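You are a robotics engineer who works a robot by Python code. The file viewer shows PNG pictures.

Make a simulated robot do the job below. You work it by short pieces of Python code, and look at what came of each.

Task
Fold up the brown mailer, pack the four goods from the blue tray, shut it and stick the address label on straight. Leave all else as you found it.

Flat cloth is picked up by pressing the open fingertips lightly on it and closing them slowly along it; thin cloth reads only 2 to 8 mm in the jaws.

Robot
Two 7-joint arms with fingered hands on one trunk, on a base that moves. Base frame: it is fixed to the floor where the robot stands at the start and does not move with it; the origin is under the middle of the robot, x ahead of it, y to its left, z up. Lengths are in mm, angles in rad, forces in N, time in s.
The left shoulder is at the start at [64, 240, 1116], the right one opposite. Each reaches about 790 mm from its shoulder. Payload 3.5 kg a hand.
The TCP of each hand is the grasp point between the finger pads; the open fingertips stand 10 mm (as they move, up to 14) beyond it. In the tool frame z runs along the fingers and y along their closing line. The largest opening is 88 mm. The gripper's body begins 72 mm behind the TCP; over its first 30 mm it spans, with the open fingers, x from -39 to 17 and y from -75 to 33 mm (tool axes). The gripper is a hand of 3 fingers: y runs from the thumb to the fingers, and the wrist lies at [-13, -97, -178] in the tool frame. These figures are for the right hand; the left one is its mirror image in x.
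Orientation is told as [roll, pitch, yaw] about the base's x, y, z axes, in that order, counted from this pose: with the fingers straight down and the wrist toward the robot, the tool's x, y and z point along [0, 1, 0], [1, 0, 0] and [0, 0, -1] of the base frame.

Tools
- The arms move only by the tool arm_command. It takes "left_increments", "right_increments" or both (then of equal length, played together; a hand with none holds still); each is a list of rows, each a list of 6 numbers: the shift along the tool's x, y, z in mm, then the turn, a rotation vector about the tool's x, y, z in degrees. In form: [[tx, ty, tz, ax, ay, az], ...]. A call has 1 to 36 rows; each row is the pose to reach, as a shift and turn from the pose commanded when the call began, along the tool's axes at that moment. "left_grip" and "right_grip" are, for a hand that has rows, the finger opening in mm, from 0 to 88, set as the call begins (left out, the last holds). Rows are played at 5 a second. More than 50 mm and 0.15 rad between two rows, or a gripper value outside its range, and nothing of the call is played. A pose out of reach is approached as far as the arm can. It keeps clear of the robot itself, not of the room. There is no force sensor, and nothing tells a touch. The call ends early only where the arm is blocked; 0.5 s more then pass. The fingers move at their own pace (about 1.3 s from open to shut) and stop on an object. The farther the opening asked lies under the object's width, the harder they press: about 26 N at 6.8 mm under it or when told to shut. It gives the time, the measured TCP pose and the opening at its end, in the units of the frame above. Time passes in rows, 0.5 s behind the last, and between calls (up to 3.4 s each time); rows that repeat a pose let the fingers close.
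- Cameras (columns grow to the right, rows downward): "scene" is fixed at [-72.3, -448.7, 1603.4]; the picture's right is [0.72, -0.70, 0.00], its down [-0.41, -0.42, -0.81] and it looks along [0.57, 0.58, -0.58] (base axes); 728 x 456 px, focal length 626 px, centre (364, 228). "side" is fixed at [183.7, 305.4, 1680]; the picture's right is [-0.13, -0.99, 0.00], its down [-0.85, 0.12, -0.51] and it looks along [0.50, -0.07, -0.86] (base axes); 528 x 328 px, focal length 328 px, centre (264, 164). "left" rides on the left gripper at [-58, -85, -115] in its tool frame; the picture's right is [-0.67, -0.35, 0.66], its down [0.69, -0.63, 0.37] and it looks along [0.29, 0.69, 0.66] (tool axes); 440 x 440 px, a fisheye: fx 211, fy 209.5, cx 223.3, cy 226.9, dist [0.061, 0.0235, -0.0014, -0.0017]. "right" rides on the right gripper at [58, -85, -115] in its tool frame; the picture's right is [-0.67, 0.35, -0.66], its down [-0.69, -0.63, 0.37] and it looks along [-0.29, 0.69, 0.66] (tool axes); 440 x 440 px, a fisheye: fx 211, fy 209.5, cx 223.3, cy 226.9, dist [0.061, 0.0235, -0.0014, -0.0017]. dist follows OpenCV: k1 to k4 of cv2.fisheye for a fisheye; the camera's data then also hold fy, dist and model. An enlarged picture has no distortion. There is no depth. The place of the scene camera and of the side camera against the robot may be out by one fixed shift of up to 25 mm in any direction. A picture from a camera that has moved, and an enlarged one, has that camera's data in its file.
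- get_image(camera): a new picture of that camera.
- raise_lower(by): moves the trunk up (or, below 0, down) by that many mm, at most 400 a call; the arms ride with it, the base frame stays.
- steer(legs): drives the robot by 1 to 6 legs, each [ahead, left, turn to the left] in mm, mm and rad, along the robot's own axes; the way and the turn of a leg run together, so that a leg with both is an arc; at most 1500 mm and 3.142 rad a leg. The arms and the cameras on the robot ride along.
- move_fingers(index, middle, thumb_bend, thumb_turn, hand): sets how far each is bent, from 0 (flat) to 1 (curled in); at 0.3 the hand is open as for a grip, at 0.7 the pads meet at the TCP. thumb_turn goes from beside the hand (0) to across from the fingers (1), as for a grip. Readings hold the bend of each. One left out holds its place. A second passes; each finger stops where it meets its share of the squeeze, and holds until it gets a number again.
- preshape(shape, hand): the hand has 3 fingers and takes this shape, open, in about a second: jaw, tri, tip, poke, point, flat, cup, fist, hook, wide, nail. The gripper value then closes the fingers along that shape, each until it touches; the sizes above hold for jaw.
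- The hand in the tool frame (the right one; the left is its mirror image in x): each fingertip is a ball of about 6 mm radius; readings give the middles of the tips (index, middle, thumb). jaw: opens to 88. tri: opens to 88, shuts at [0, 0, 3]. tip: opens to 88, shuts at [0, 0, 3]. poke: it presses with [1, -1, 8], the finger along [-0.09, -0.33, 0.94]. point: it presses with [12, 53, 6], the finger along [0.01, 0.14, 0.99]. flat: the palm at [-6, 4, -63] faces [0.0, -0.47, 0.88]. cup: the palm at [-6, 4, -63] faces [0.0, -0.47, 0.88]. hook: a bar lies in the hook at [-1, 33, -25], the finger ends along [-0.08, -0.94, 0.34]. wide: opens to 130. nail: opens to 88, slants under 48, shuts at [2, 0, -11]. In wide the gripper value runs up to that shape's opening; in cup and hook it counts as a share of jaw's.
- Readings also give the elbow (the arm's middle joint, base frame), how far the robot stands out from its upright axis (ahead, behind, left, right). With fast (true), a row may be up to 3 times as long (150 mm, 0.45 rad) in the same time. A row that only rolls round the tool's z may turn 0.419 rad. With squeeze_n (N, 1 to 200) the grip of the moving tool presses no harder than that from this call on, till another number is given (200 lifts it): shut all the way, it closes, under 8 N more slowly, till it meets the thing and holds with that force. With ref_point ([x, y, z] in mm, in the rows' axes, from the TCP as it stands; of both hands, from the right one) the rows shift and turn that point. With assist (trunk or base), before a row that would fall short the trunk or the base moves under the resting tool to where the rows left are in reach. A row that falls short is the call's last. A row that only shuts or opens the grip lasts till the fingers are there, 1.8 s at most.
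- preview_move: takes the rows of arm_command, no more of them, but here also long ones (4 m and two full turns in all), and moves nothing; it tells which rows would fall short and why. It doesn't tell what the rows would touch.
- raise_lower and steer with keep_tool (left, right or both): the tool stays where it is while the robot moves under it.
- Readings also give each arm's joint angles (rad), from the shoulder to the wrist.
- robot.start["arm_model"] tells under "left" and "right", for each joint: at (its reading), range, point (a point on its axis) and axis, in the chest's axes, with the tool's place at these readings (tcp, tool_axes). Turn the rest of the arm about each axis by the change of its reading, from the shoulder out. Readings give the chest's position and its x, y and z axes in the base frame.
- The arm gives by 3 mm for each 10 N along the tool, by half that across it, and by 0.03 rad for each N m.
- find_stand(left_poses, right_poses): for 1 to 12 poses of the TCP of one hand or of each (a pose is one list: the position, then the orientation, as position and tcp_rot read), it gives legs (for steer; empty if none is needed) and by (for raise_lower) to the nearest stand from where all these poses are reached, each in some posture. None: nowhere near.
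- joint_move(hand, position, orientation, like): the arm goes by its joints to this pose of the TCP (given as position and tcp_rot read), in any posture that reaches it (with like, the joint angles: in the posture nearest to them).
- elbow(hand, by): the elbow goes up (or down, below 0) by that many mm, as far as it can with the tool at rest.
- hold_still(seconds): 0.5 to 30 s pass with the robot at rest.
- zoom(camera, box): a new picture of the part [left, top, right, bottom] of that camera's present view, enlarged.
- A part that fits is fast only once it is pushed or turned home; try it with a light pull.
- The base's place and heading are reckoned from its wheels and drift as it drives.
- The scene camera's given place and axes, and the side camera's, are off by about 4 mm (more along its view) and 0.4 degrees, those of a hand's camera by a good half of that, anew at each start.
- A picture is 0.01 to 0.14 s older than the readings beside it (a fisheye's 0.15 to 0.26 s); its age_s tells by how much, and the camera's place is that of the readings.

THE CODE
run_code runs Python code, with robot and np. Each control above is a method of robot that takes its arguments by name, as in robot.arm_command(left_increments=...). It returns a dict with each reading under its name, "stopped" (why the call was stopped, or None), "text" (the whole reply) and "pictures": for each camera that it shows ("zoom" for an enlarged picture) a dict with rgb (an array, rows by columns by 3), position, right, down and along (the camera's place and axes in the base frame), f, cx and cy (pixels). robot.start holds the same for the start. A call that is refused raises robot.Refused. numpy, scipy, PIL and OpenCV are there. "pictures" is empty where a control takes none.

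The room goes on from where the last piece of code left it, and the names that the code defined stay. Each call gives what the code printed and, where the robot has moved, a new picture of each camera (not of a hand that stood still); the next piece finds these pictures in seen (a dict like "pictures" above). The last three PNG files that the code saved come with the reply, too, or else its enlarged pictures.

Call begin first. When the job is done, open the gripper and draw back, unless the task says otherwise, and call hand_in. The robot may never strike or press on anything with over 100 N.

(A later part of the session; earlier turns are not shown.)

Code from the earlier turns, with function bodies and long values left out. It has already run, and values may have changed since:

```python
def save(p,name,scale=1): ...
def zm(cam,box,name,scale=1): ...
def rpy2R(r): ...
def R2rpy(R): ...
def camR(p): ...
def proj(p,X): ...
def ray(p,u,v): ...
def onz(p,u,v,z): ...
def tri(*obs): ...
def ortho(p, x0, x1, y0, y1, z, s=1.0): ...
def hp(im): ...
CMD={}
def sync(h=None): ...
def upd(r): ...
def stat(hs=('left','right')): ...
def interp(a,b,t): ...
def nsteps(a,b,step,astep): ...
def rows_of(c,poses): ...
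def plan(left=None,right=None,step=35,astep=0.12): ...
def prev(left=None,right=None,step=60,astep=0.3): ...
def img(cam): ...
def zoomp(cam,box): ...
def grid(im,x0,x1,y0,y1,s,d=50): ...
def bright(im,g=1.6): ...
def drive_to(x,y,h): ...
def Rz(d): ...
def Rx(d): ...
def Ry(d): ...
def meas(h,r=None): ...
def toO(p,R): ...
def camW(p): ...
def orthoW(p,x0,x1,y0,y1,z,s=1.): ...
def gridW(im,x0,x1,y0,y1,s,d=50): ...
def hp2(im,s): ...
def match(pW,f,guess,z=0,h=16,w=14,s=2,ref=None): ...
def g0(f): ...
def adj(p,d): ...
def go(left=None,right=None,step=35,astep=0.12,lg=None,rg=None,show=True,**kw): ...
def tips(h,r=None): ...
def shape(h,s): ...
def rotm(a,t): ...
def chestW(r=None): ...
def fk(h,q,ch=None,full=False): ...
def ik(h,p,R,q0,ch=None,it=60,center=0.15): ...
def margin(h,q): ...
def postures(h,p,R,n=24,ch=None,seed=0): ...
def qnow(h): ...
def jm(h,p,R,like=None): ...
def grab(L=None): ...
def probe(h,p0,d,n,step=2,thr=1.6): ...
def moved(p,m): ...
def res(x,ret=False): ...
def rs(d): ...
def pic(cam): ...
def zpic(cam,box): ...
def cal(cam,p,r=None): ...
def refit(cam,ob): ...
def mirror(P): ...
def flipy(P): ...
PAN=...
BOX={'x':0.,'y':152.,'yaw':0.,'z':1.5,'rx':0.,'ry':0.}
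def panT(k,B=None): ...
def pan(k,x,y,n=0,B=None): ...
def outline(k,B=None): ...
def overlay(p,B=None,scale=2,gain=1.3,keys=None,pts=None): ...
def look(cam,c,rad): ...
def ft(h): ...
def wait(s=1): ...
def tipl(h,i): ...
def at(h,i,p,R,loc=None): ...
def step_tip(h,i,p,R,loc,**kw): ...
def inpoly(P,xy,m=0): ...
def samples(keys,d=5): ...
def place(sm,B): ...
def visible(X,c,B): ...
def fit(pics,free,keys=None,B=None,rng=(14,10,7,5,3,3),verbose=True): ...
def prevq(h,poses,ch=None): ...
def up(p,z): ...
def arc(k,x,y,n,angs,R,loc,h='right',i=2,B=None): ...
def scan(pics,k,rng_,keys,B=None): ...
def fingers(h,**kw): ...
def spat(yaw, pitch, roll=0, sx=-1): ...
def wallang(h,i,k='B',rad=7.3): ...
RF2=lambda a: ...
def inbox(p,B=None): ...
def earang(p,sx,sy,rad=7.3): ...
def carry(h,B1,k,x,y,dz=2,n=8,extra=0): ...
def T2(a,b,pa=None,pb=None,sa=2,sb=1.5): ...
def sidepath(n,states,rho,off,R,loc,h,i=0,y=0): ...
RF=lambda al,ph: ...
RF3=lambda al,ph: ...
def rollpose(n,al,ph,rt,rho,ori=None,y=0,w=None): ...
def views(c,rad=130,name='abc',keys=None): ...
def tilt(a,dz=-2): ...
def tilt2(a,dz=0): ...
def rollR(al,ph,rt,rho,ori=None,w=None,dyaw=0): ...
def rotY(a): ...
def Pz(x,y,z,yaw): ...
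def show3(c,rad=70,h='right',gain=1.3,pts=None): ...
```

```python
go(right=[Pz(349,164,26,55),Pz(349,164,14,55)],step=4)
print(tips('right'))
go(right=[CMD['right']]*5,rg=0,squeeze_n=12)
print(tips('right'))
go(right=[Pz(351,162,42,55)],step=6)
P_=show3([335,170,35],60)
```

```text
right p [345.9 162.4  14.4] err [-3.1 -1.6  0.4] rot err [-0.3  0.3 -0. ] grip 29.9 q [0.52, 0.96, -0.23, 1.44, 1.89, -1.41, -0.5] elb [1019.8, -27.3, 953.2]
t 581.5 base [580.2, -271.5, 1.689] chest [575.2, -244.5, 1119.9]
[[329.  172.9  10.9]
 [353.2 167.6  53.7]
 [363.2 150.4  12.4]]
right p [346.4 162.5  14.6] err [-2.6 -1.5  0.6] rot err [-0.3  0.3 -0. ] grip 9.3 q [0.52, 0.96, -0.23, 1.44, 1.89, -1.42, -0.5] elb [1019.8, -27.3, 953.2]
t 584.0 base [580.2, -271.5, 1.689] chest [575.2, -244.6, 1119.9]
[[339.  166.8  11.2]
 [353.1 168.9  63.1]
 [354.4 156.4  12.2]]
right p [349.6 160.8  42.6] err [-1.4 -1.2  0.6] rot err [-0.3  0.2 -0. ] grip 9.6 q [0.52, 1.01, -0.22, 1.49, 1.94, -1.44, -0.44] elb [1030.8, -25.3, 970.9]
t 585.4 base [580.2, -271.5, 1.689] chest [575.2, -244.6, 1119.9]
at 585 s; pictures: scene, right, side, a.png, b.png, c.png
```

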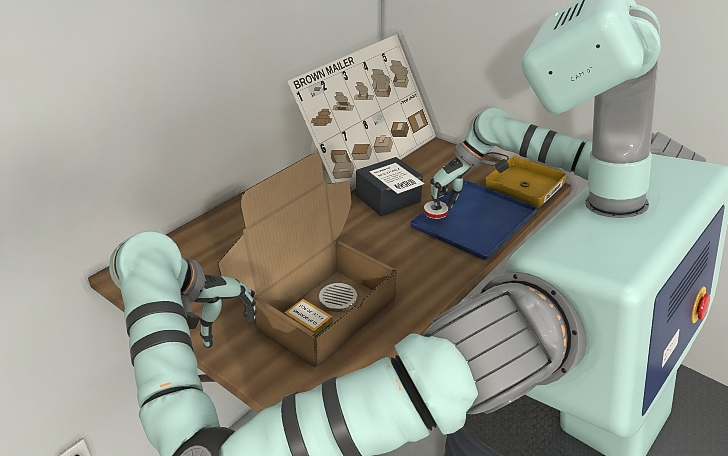

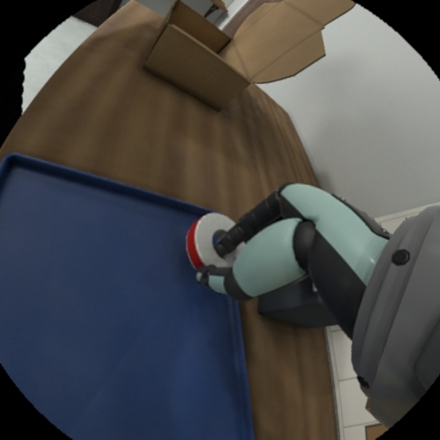

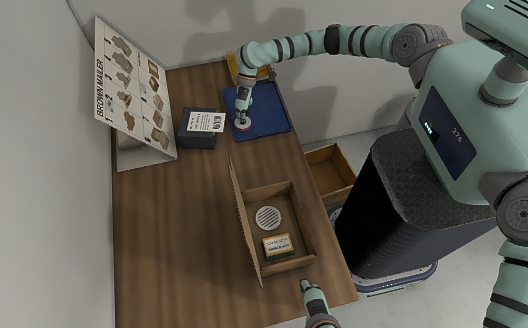

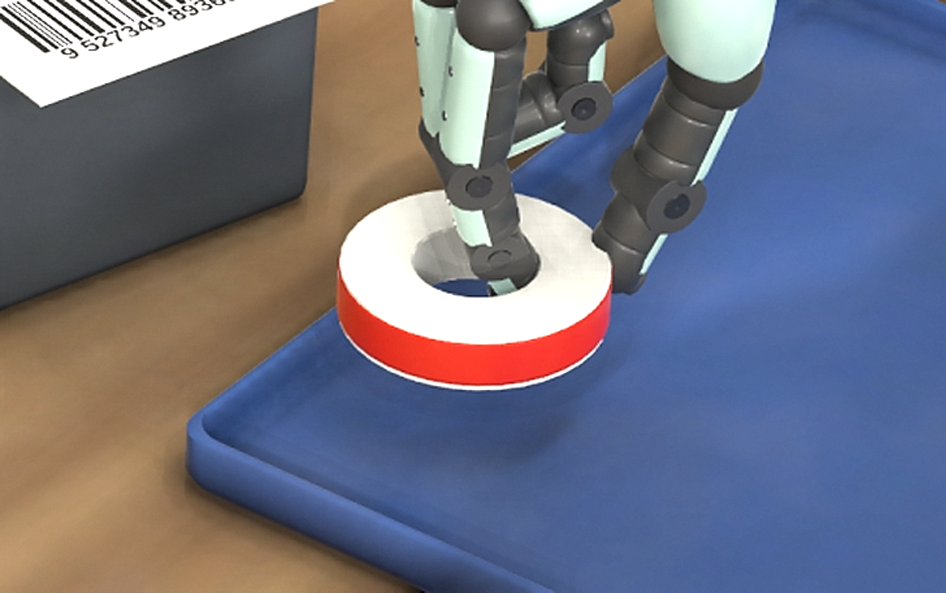

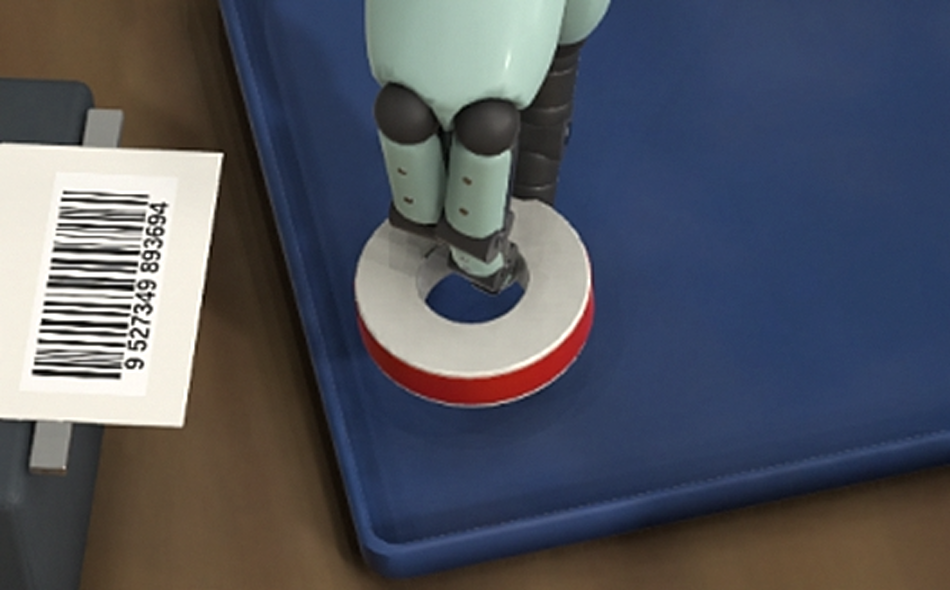

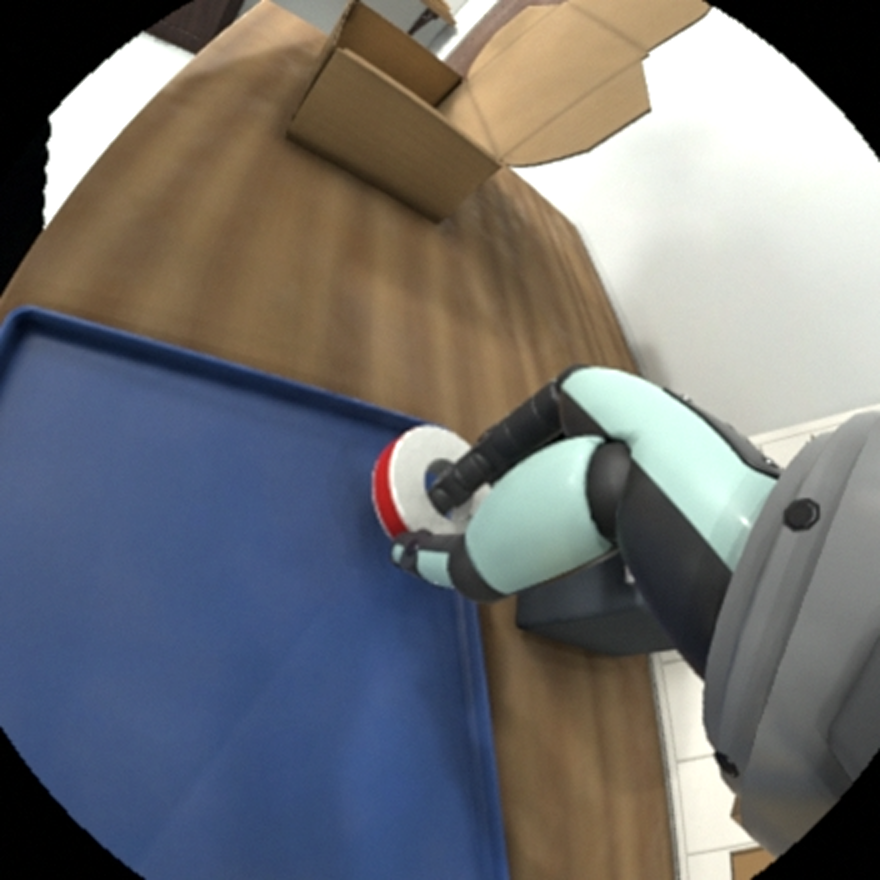

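```python
go(right=[Pz(345,145,125,55)],step=20)
go(right=[Pz(200,140,125,48),Pz(9,159,125,42)],step=28)
go(right=[Pz(9,159,42,42)],step=12)
go(right=[Pz(9,159,24.5,42)],step=4)
P_=show3([-5,170,35],90)
```

```text
right p [343.6 144.1 124.1] err [-1.4 -0.9 -0.9] rot err [-0.2  0.1 -0.1] grip 9.6 q [0.55, 1.18, -0.19, 1.67, 2.08, -1.5, -0.25] elb [1057.0, -31.3, 1019.2]
t 586.8 base [580.2, -271.5, 1.689] chest [575.2, -244.7, 1119.9]
right p [  7.7 157.5 124.9] err [-1.3 -1.5 -0.1] rot err [-0.4  0.2 -0.1] grip 9.3 q [1.05, 0.59, -0.76, 1.89, 1.32, -1.61, 0.92] elb [878.9, 88.8, 972.7]
t 589.9 base [580.2, -271.5, 1.689] chest [574.0, -244.7, 1120.9]
right p [  8.4 157.1  42.8] err [-0.6 -1.9  0.8] rot err [-0.3  0.2  0.1] grip 9.3 q [0.9, 0.53, -0.81, 1.79, 1.1, -1.42, 0.76] elb [875.0, 60.2, 933.5]
t 592.3 base [580.2, -271.5, 1.689] chest [574.4, -244.7, 1120.7]
right p [  7.2 156.3  26.6] err [-1.8 -2.7  2.1] rot err [-0.3  0.3  0.1] grip 9.3 q [0.87, 0.52, -0.82, 1.76, 1.06, -1.38, 0.73] elb [875.8, 52.7, 922.3]
t 593.7 base [580.2, -271.5, 1.689] chest [574.4, -244.7, 1120.7]
at 594 s; pictures: scene, right, side, a.png, b.png, c.png
```

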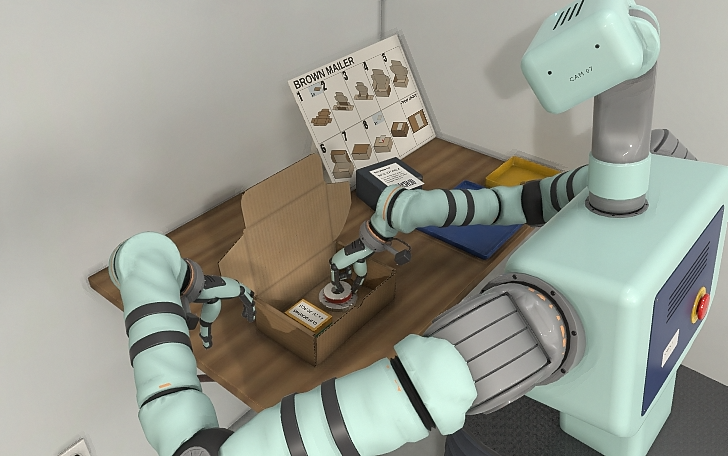

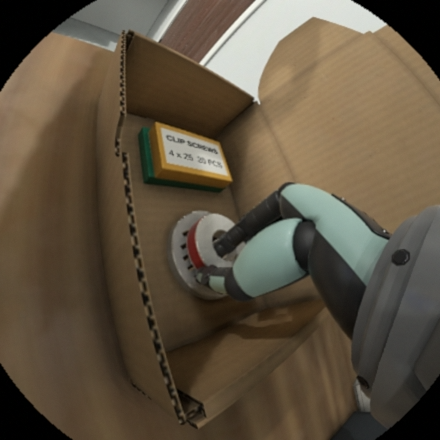

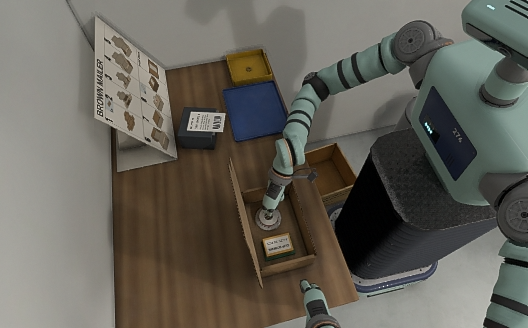

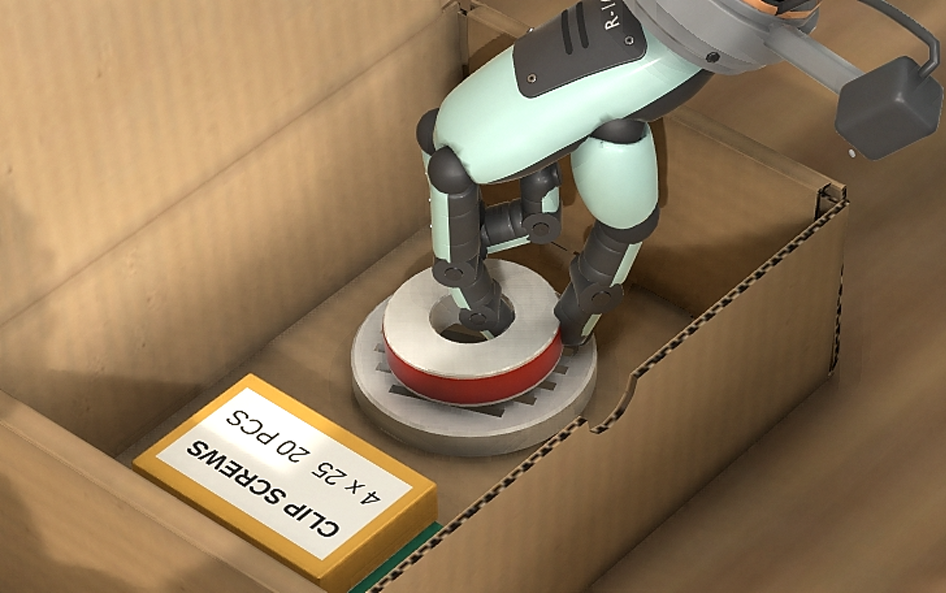

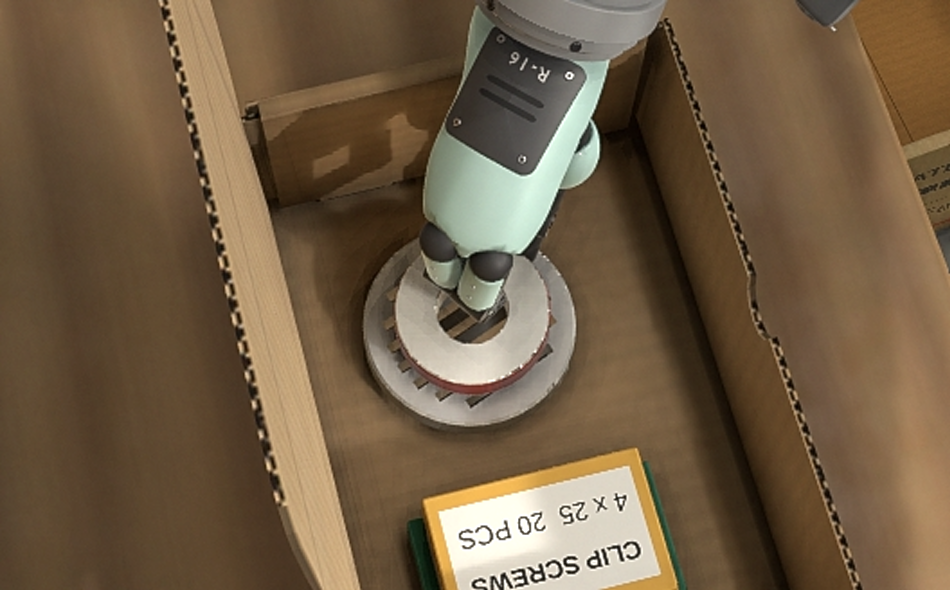

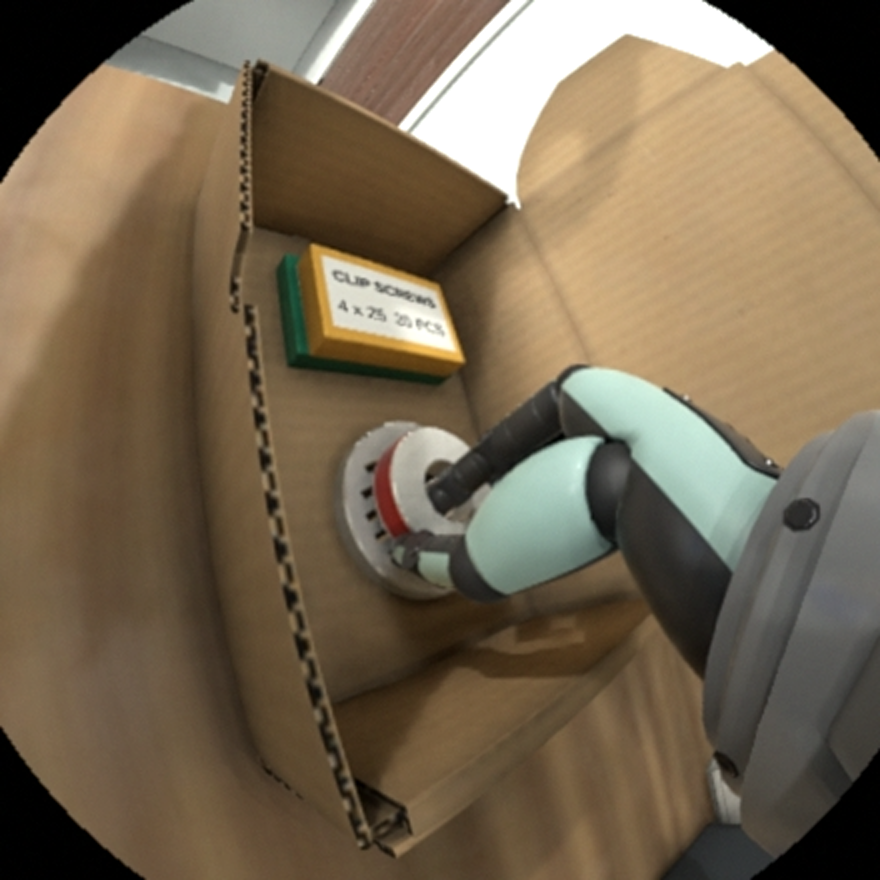

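```python
go(right=[Pz(9,159,23.5,42)]*5,rg=25)
go(right=[Pz(9,159,50,42)],step=6)
go(right=[Pz(9,159,130,42),Pz(230,120,150,50)],step=25,squeeze_n=200)
shape('right','jaw')
P_=[look('scene',[-40,160,130],220),look('side',[-40,160,110],250),pic('left'),pic('right')]
fit(P_,['x','y','yaw','F','B','lid','tuck','fL','fR'],rng=(7,5,3,3))
save(overlay(P_[0],scale=1.6),'a.png'); save(overlay(P_[1]),'b.png')
pc=zpic('scene',[315,95,435,185]); save(bright(pc['rgb'],1.1),'c.png',2)
for k,v in PAN.items():
    if k in('B','lid','tuck','fL','fR','F'): print(k,v)
```

```text
right p [  7.2 157.4  24.9] err [-1.8 -1.6  1.4] rot err [-0.3  0.2  0.1] grip 24.4 q [0.87, 0.52, -0.82, 1.76, 1.06, -1.38, 0.72] elb [876.5, 51.5, 920.6]
t 595.2 base [580.2, -271.5, 1.689] chest [574.4, -244.7, 1120.7]
right p [  7.8 157.4  50. ] err [-1.2 -1.6 -0. ] rot err [-0.3  0.2  0.1] grip 24.6 q [0.91, 0.54, -0.8, 1.8, 1.12, -1.44, 0.78] elb [877.1, 63.3, 933.3]
t 596.7 base [580.2, -271.5, 1.689] chest [574.4, -244.7, 1120.7]
right p [229.9 118.2 148.9] err [-0.1 -1.8 -1.1] rot err [-0.4  0.1  0.2] grip 24.6 q [0.63, 1.15, -0.3, 2.04, 1.83, -1.45, 0.27] elb [1042.9, -11.4, 1013.1]
t 600.6 base [580.2, -271.5, 1.689] chest [574.6, -245.1, 1118.9]
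right jaw [0.32, 0.34, 0.33, 0.97] [[4.4, 47.1, 3.0], [-9.5, 45.4, 4.4], [0.1, -49.0, 1.5]]
fit {'x': -45.1, 'y': 161.1, 'yaw': -0.1, 'F': 87.9, 'B': 87.6, 'lid': -5.6, 'tuck': 5.0, 'fL': 2.6, 'fR': 2.1} n 3843 med 0.63
F ('base', (0, -71.5), (-1, 0), [(-110.5, -71.5), (-110.5, -144.5), (-13, -144.5), (0, -134), (13, -144.5), (110.5, -144.5), (110.5, -71.5)])
B ('base', (0, 71.5), (1, 0), [(-110.5, 71.5), (-110.5, 144.5), (110.5, 144.5), (110.5, 71.5)])
lid ('B', (0, 144.5), (1, 0), [(-102, 144.5), (-102, 283.5), (102, 283.5), (102, 144.5)])
tuck ('lid', (0, 283.5), (1, 0), [(-97.5, 283.5), (-97.5, 332), (-91, 345), (-78, 351), (78, 351), (91, 345), (97.5, 332), (97.5, 283.5)])
fR ('lid', (102, 0), (0, -1), [(102, 146), (112, 148), (126, 155), (140, 167), (153, 184), (166, 206), (166, 255), (102, 278)])
fL ('lid', (-102, 0), (0, 1), [(-102, 146), (-112, 148), (-126, 155), (-140, 167), (-153, 184), (-166, 206), (-166, 255), (-102, 278)])
at 601 s; pictures: scene, right, side, a.png, b.png, c.png
```

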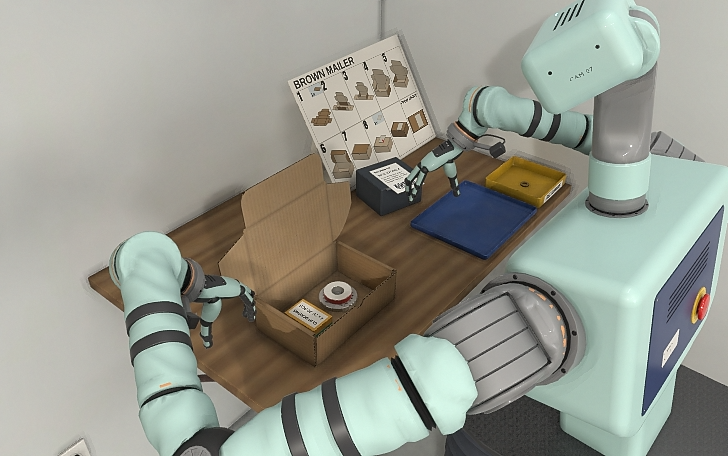

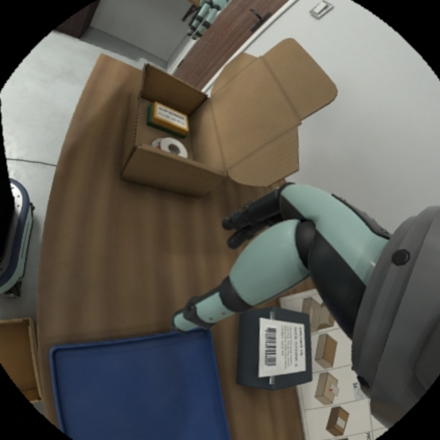

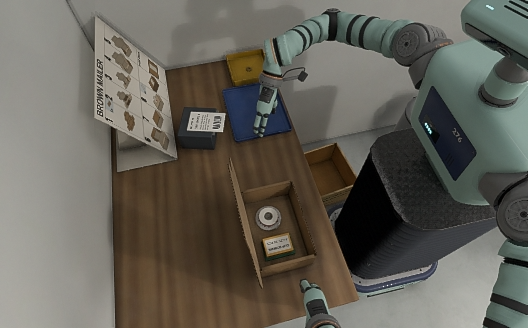

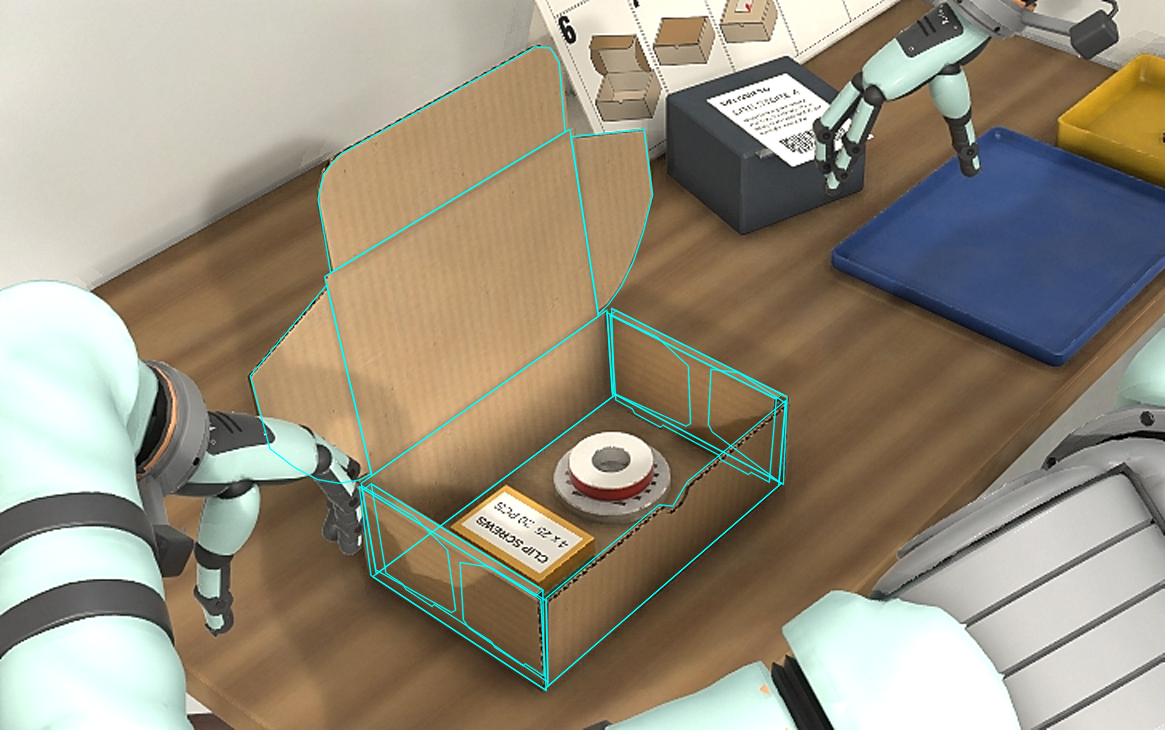

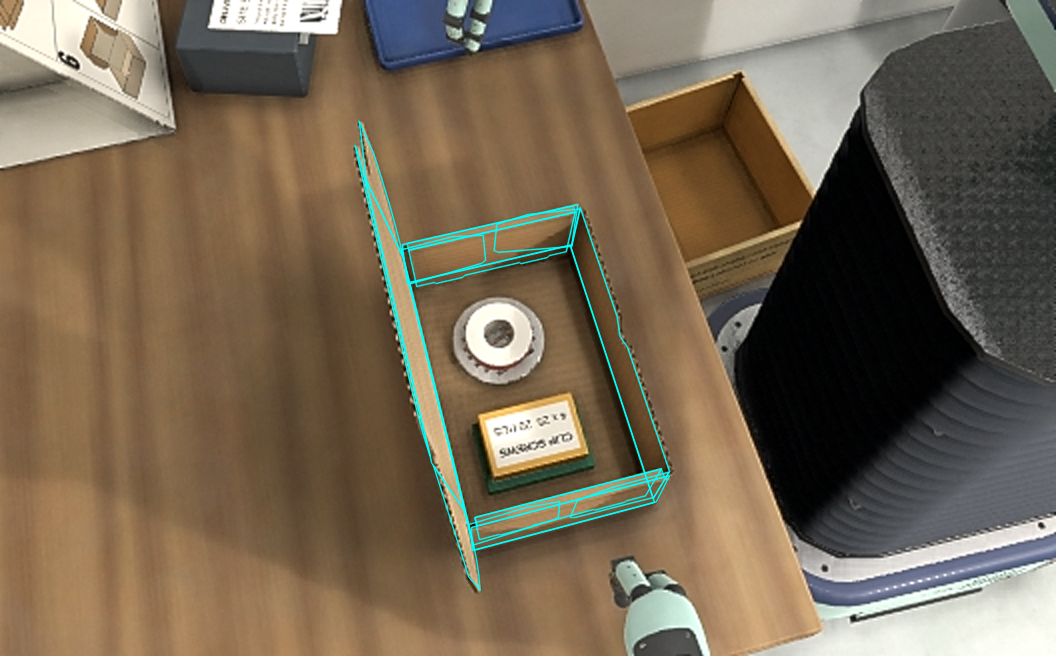

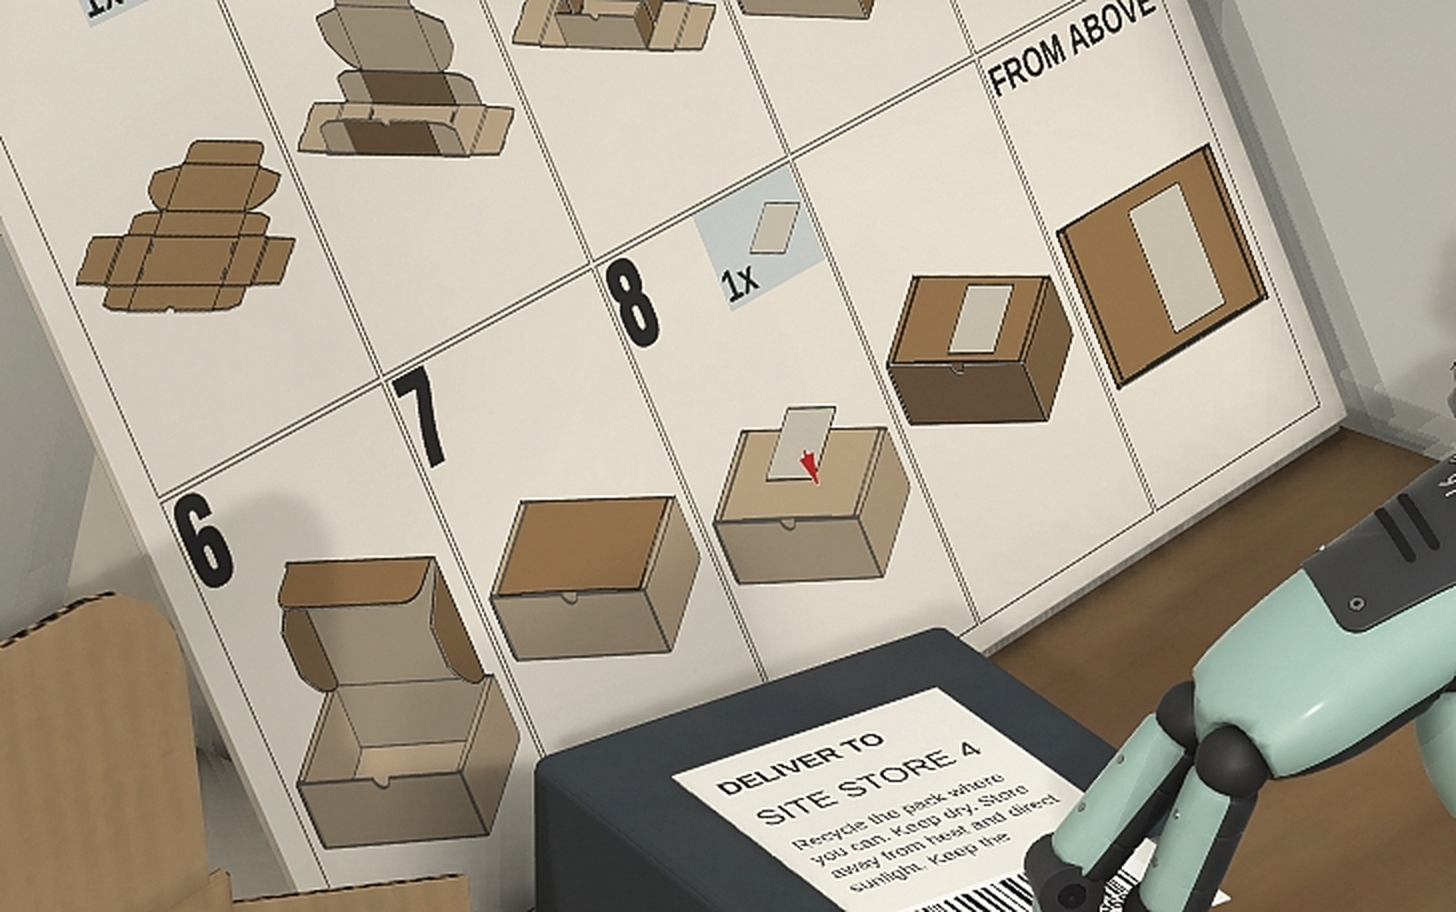

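```python
def flap_pose(n,f,h,d=50,u=86,off=0,back=0,tiltd=0,B=None):
    sx=1 if n=='R' else -1; k='f'+n; B=dict(B or BOX); B[k]=f
    p=pan(k,sx*(102+d),144.5+u,off,B)
    B[k]=h; Rf=panT(k,B)[0]; y=-Rf[:,2]; z=-sx*Rf[:,0]; R=np.c_[np.cross(y,z),y,z]
    R=R@Ry(-sx*tiltd)
    return (p-R[:,2]*(3+back),R)
for t_ in (0,20,35):
    pr_=[flap_pose('R',2,2,back=50,tiltd=t_)]+[flap_pose('R',f,min(f+15,88),tiltd=t_) for f in (2,25,50,75,90,110)]
    print(t_,np.round(pr_[1][1][:,2],2),[(float(a),float(b)) for a,b in prevq('right',pr_)])
    pl_=[flap_pose('L',2,2,back=50,tiltd=t_)]+[flap_pose('L',f,min(f+15,88),tiltd=t_) for f in (2,25,50,75,90,110)]
    print(t_,np.round(pl_[1][1][:,2],2),[(float(a),float(b)) for a,b in prevq('left',pl_)])
print(np.round([p[0] for p in pr_]))
```

```text
0 [-1.   0.3 -0. ] [(0.76, 0.0), (0.78, 0.0), (0.47, 0.0), (0.15, 0.0), (0.07, 0.0), (0.04, 0.0), (0.0, 1.7)]
0 [ 1.   0.3 -0. ] [(0.51, 0.0), (0.75, 0.0), (0.46, 0.0), (0.19, 0.0), (0.11, 0.0), (0.14, 0.0), (0.11, 0.0)]
20 [-0.9  0.2 -0.4] [(0.94, 0.0), (0.71, 0.0), (0.46, 0.0), (0.32, 0.0), (0.07, 0.0), (0.06, 0.0), (0.03, 0.0)]
20 [ 0.9  0.2 -0.4] [(0.74, 0.0), (0.67, 0.0), (0.39, 0.0), (0.33, 0.0), (0.16, 0.0), (0.13, 0.0), (0.11, 0.0)]
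35 [-0.8  0.2 -0.6] [(0.89, 0.0), (0.7, 0.0), (0.48, 0.0), (0.38, 0.0), (0.04, 0.0), (0.0, 0.0), (0.0, 6.1)]
35 [ 0.8  0.2 -0.6] [(0.88, 0.0), (0.64, 0.0), (0.4, 0.0), (0.36, 0.0), (0.15, 0.0), (0.09, 0.0), (0.05, 0.0)]
[[150. 248. 190.]
 [109. 245. 162.]
 [104. 225. 164.]
 [ 90. 207. 167.]
 [ 70. 197. 168.]
 [ 57. 196. 169.]
 [ 40. 199. 168.]]
at 601 s; pictures: none, as the robot has not moved
```

```python
TT=20
pR=flap_pose('R',2,2,d=48,tiltd=TT); pL=flap_pose('L',2.6,2.6,d=26,u=88,tiltd=TT)
bk=lambda P,b:(P[0]-P[1][:,2]*b,P[1])
print(np.round(bk(pR,60)[0]),np.round(bk(pL,85)[0]))
go(left=[(np.array([-290,190,185.]),None),bk(pL,85)],right=[(np.array([200,170,190.]),None),bk(pR,60)],lg=40,rg=40)
go(left=[bk(pL,0)],right=[bk(pR,0)],step=10)
print(tips('left'),tips('right'))
P_=views([-45,240,150],190)
```

```text
[164. 246. 181.] [-255.  248.  192.]
left p [-254.7  247.4  192.4] err [ 0.8 -0.2  0.3] rot err [ 0.  -0.   0.1] grip 39.7 q [0.63, 1.16, -0.41, 1.6, 2.22, -0.72, 0.76] elb [64.3, -130.0, 1015.3]
right p [163.8 246.3 182.4] err [-0.5  0.1  0.9] rot err [-0.3  0.2  0.1] grip 40.0 q [0.7, 0.83, -0.3, 1.58, 1.87, -0.93, 1.0] elb [979.4, 15.6, 954.2]
t 606.1 base [580.2, -271.5, 1.689] chest [574.2, -245.0, 1119.0]
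left p [-174.7  249.3  162.4] err [ 1.   2.3 -0.4] rot err [-0.  -0.   0.1] grip 39.7 q [0.74, 1.07, -0.62, 1.68, 1.9, -0.51, 0.96] elb [81.7, -94.8, 1000.7]
right p [107.5 244.3 160.9] err [-0.4 -1.2 -0. ] rot err [-0.4  0.1 -0.1] grip 40.0 q [0.71, 0.72, -0.38, 1.62, 1.67, -0.85, 1.1] elb [952.3, 20.1, 931.2]
t 608.4 base [580.2, -271.5, 1.689] chest [574.6, -244.8, 1120.7]
[[-171.1  276.   162.4]
 [-174.6  273.7  149.7]
 [-171.9  224.3  164.9]] [[104.4 270.9 160.4]
 [108.4 268.6 147.2]
 [104.9 217.9 164.3]]
at 608 s; pictures: scene, right, left, side, a.png, b.png, c.png
```

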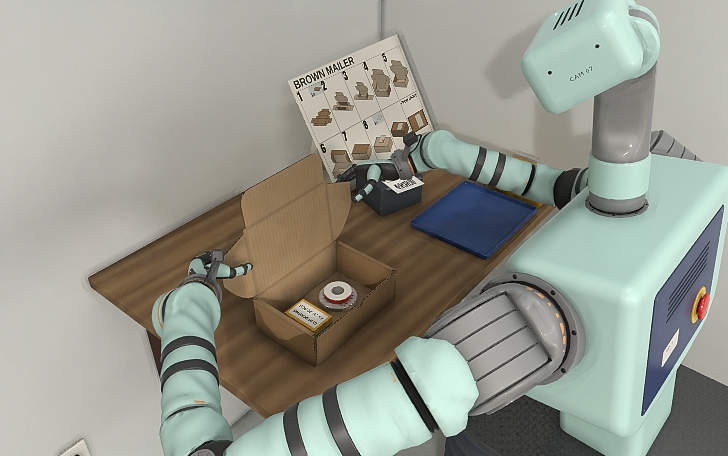

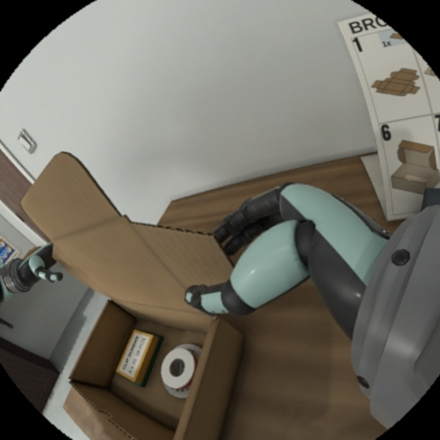

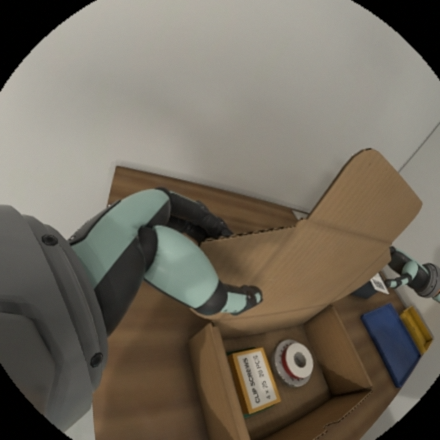

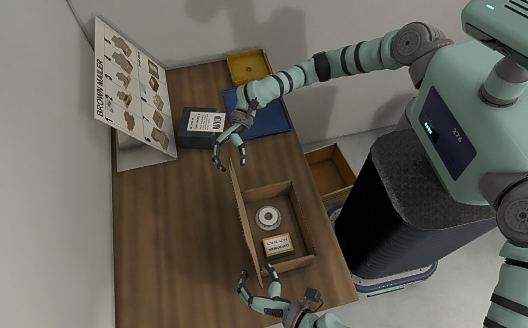

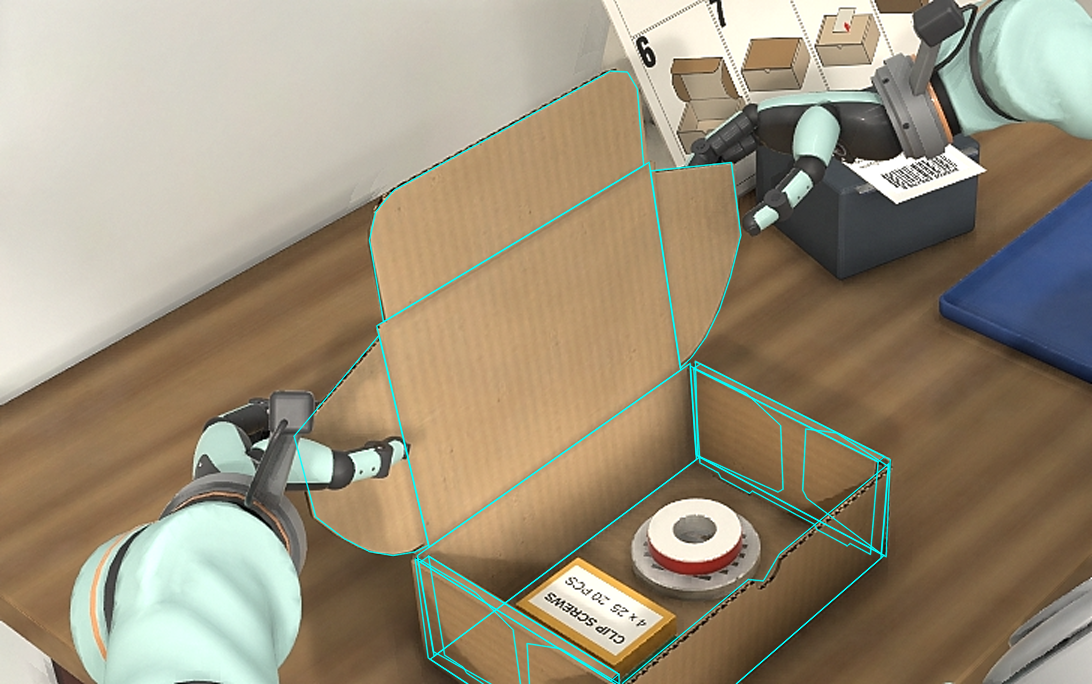

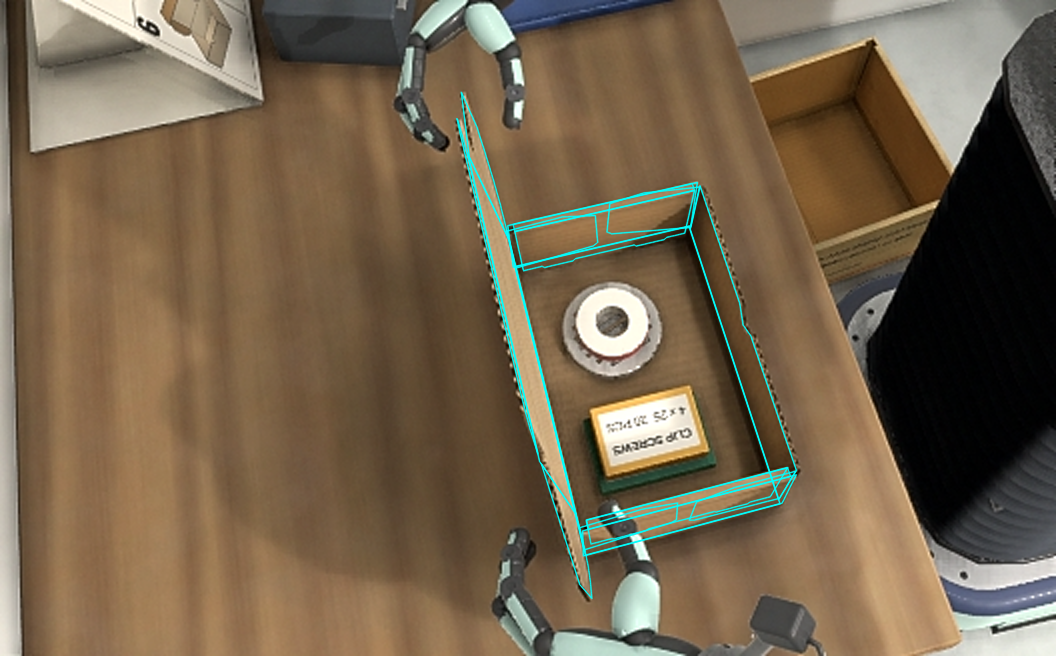

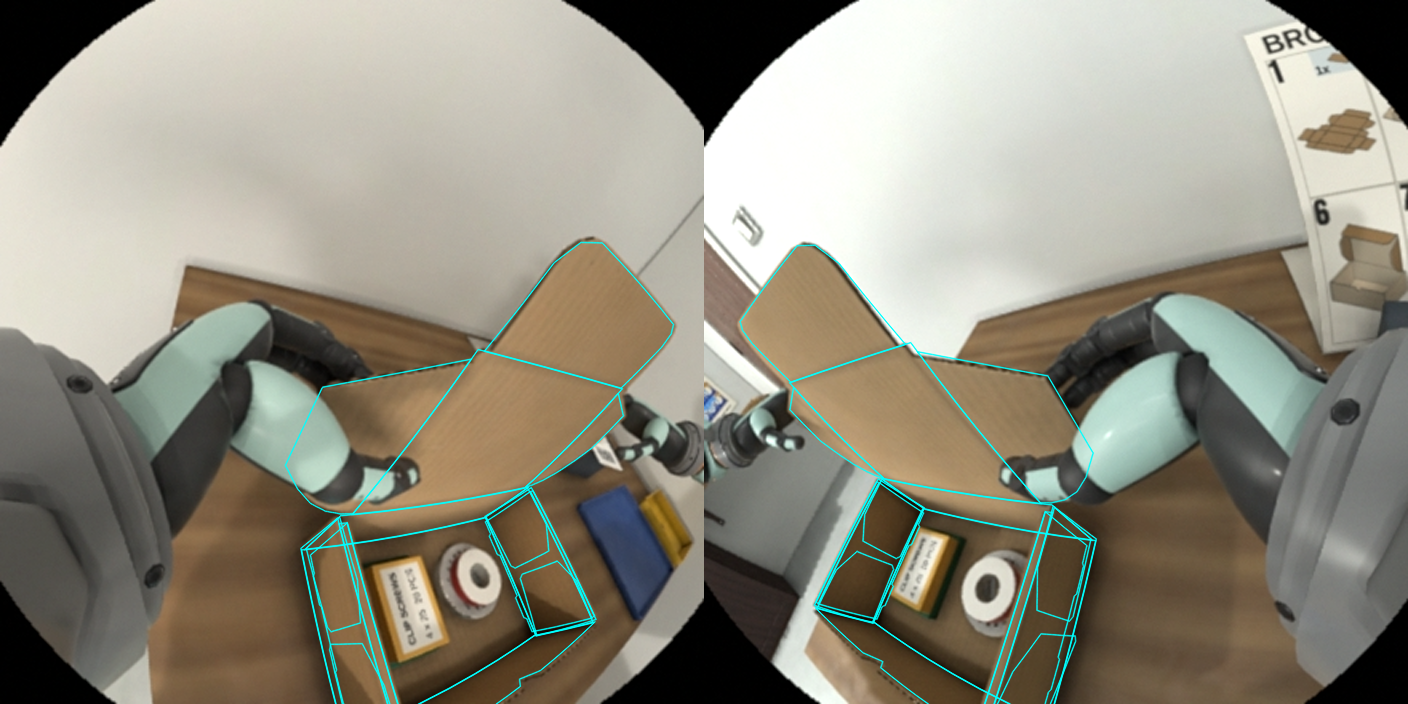

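```python
go(left=[CMD['left']]*6,right=[CMD['right']]*6,lg=0,rg=0)
print(tips('left'),tips('right'))
path=[flap_pose('R',f,h,d=48,tiltd=TT) for f,h in [(4,10),(7,18),(11,25),(16,31),(22,36),(29,42),(36,47),(43,51),(50,55)]]
go(right=path,step=6,astep=0.07)
stat(['left'])
BOX['fR']=50
P_=views([-45,240,150],190)
```

```text
left p [-174.4  249.3  162.7] err [ 1.3  2.3 -0.1] rot err [ 0.1 -0.2  0. ] grip 0.0 q [0.74, 1.06, -0.62, 1.68, 1.89, -0.51, 0.95] elb [81.7, -94.8, 1000.7]
right p [107.1 244.4 160.8] err [-0.8 -1.1 -0.1] rot err [-0.3  0.1 -0.3] grip 0.1 q [0.71, 0.72, -0.38, 1.62, 1.66, -0.85, 1.1] elb [952.3, 20.1, 931.2]
t 611.5 base [580.2, -271.5, 1.689] chest [574.7, -244.8, 1120.7]
[[-172.1  253.1  166.6]
 [-174.8  251.7  150.4]
 [-172.6  242.9  162. ]] [[102.3 247.8 163.3]
 [107.5 247.3 152.5]
 [104.5 238.8 161. ]]
right p [ 90.8 206.3 166.5] err [ 1.3 -2.3  0.4] rot err [-0.1  0.2 -0.2] grip 0.1 q [0.49, 0.22, -0.42, 2.13, 0.15, -1.61, 2.44] elb [834.2, -49.2, 839.0]
t 615.8 base [580.2, -271.5, 1.689] chest [574.6, -245.9, 1119.6]
left p [-177.4  246.5  162.8] err [-1.8 -0.4 -0. ] rot err [ 0.  -0.   0.1] grip 0.0 q [0.73, 1.07, -0.62, 1.67, 1.9, -0.51, 0.95] elb [80.9, -97.6, 1000.2]
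t 615.8 base [580.2, -271.5, 1.689] chest [574.6, -245.9, 1119.6]
at 616 s; pictures: scene, right, left, side, a.png, b.png, c.png
```

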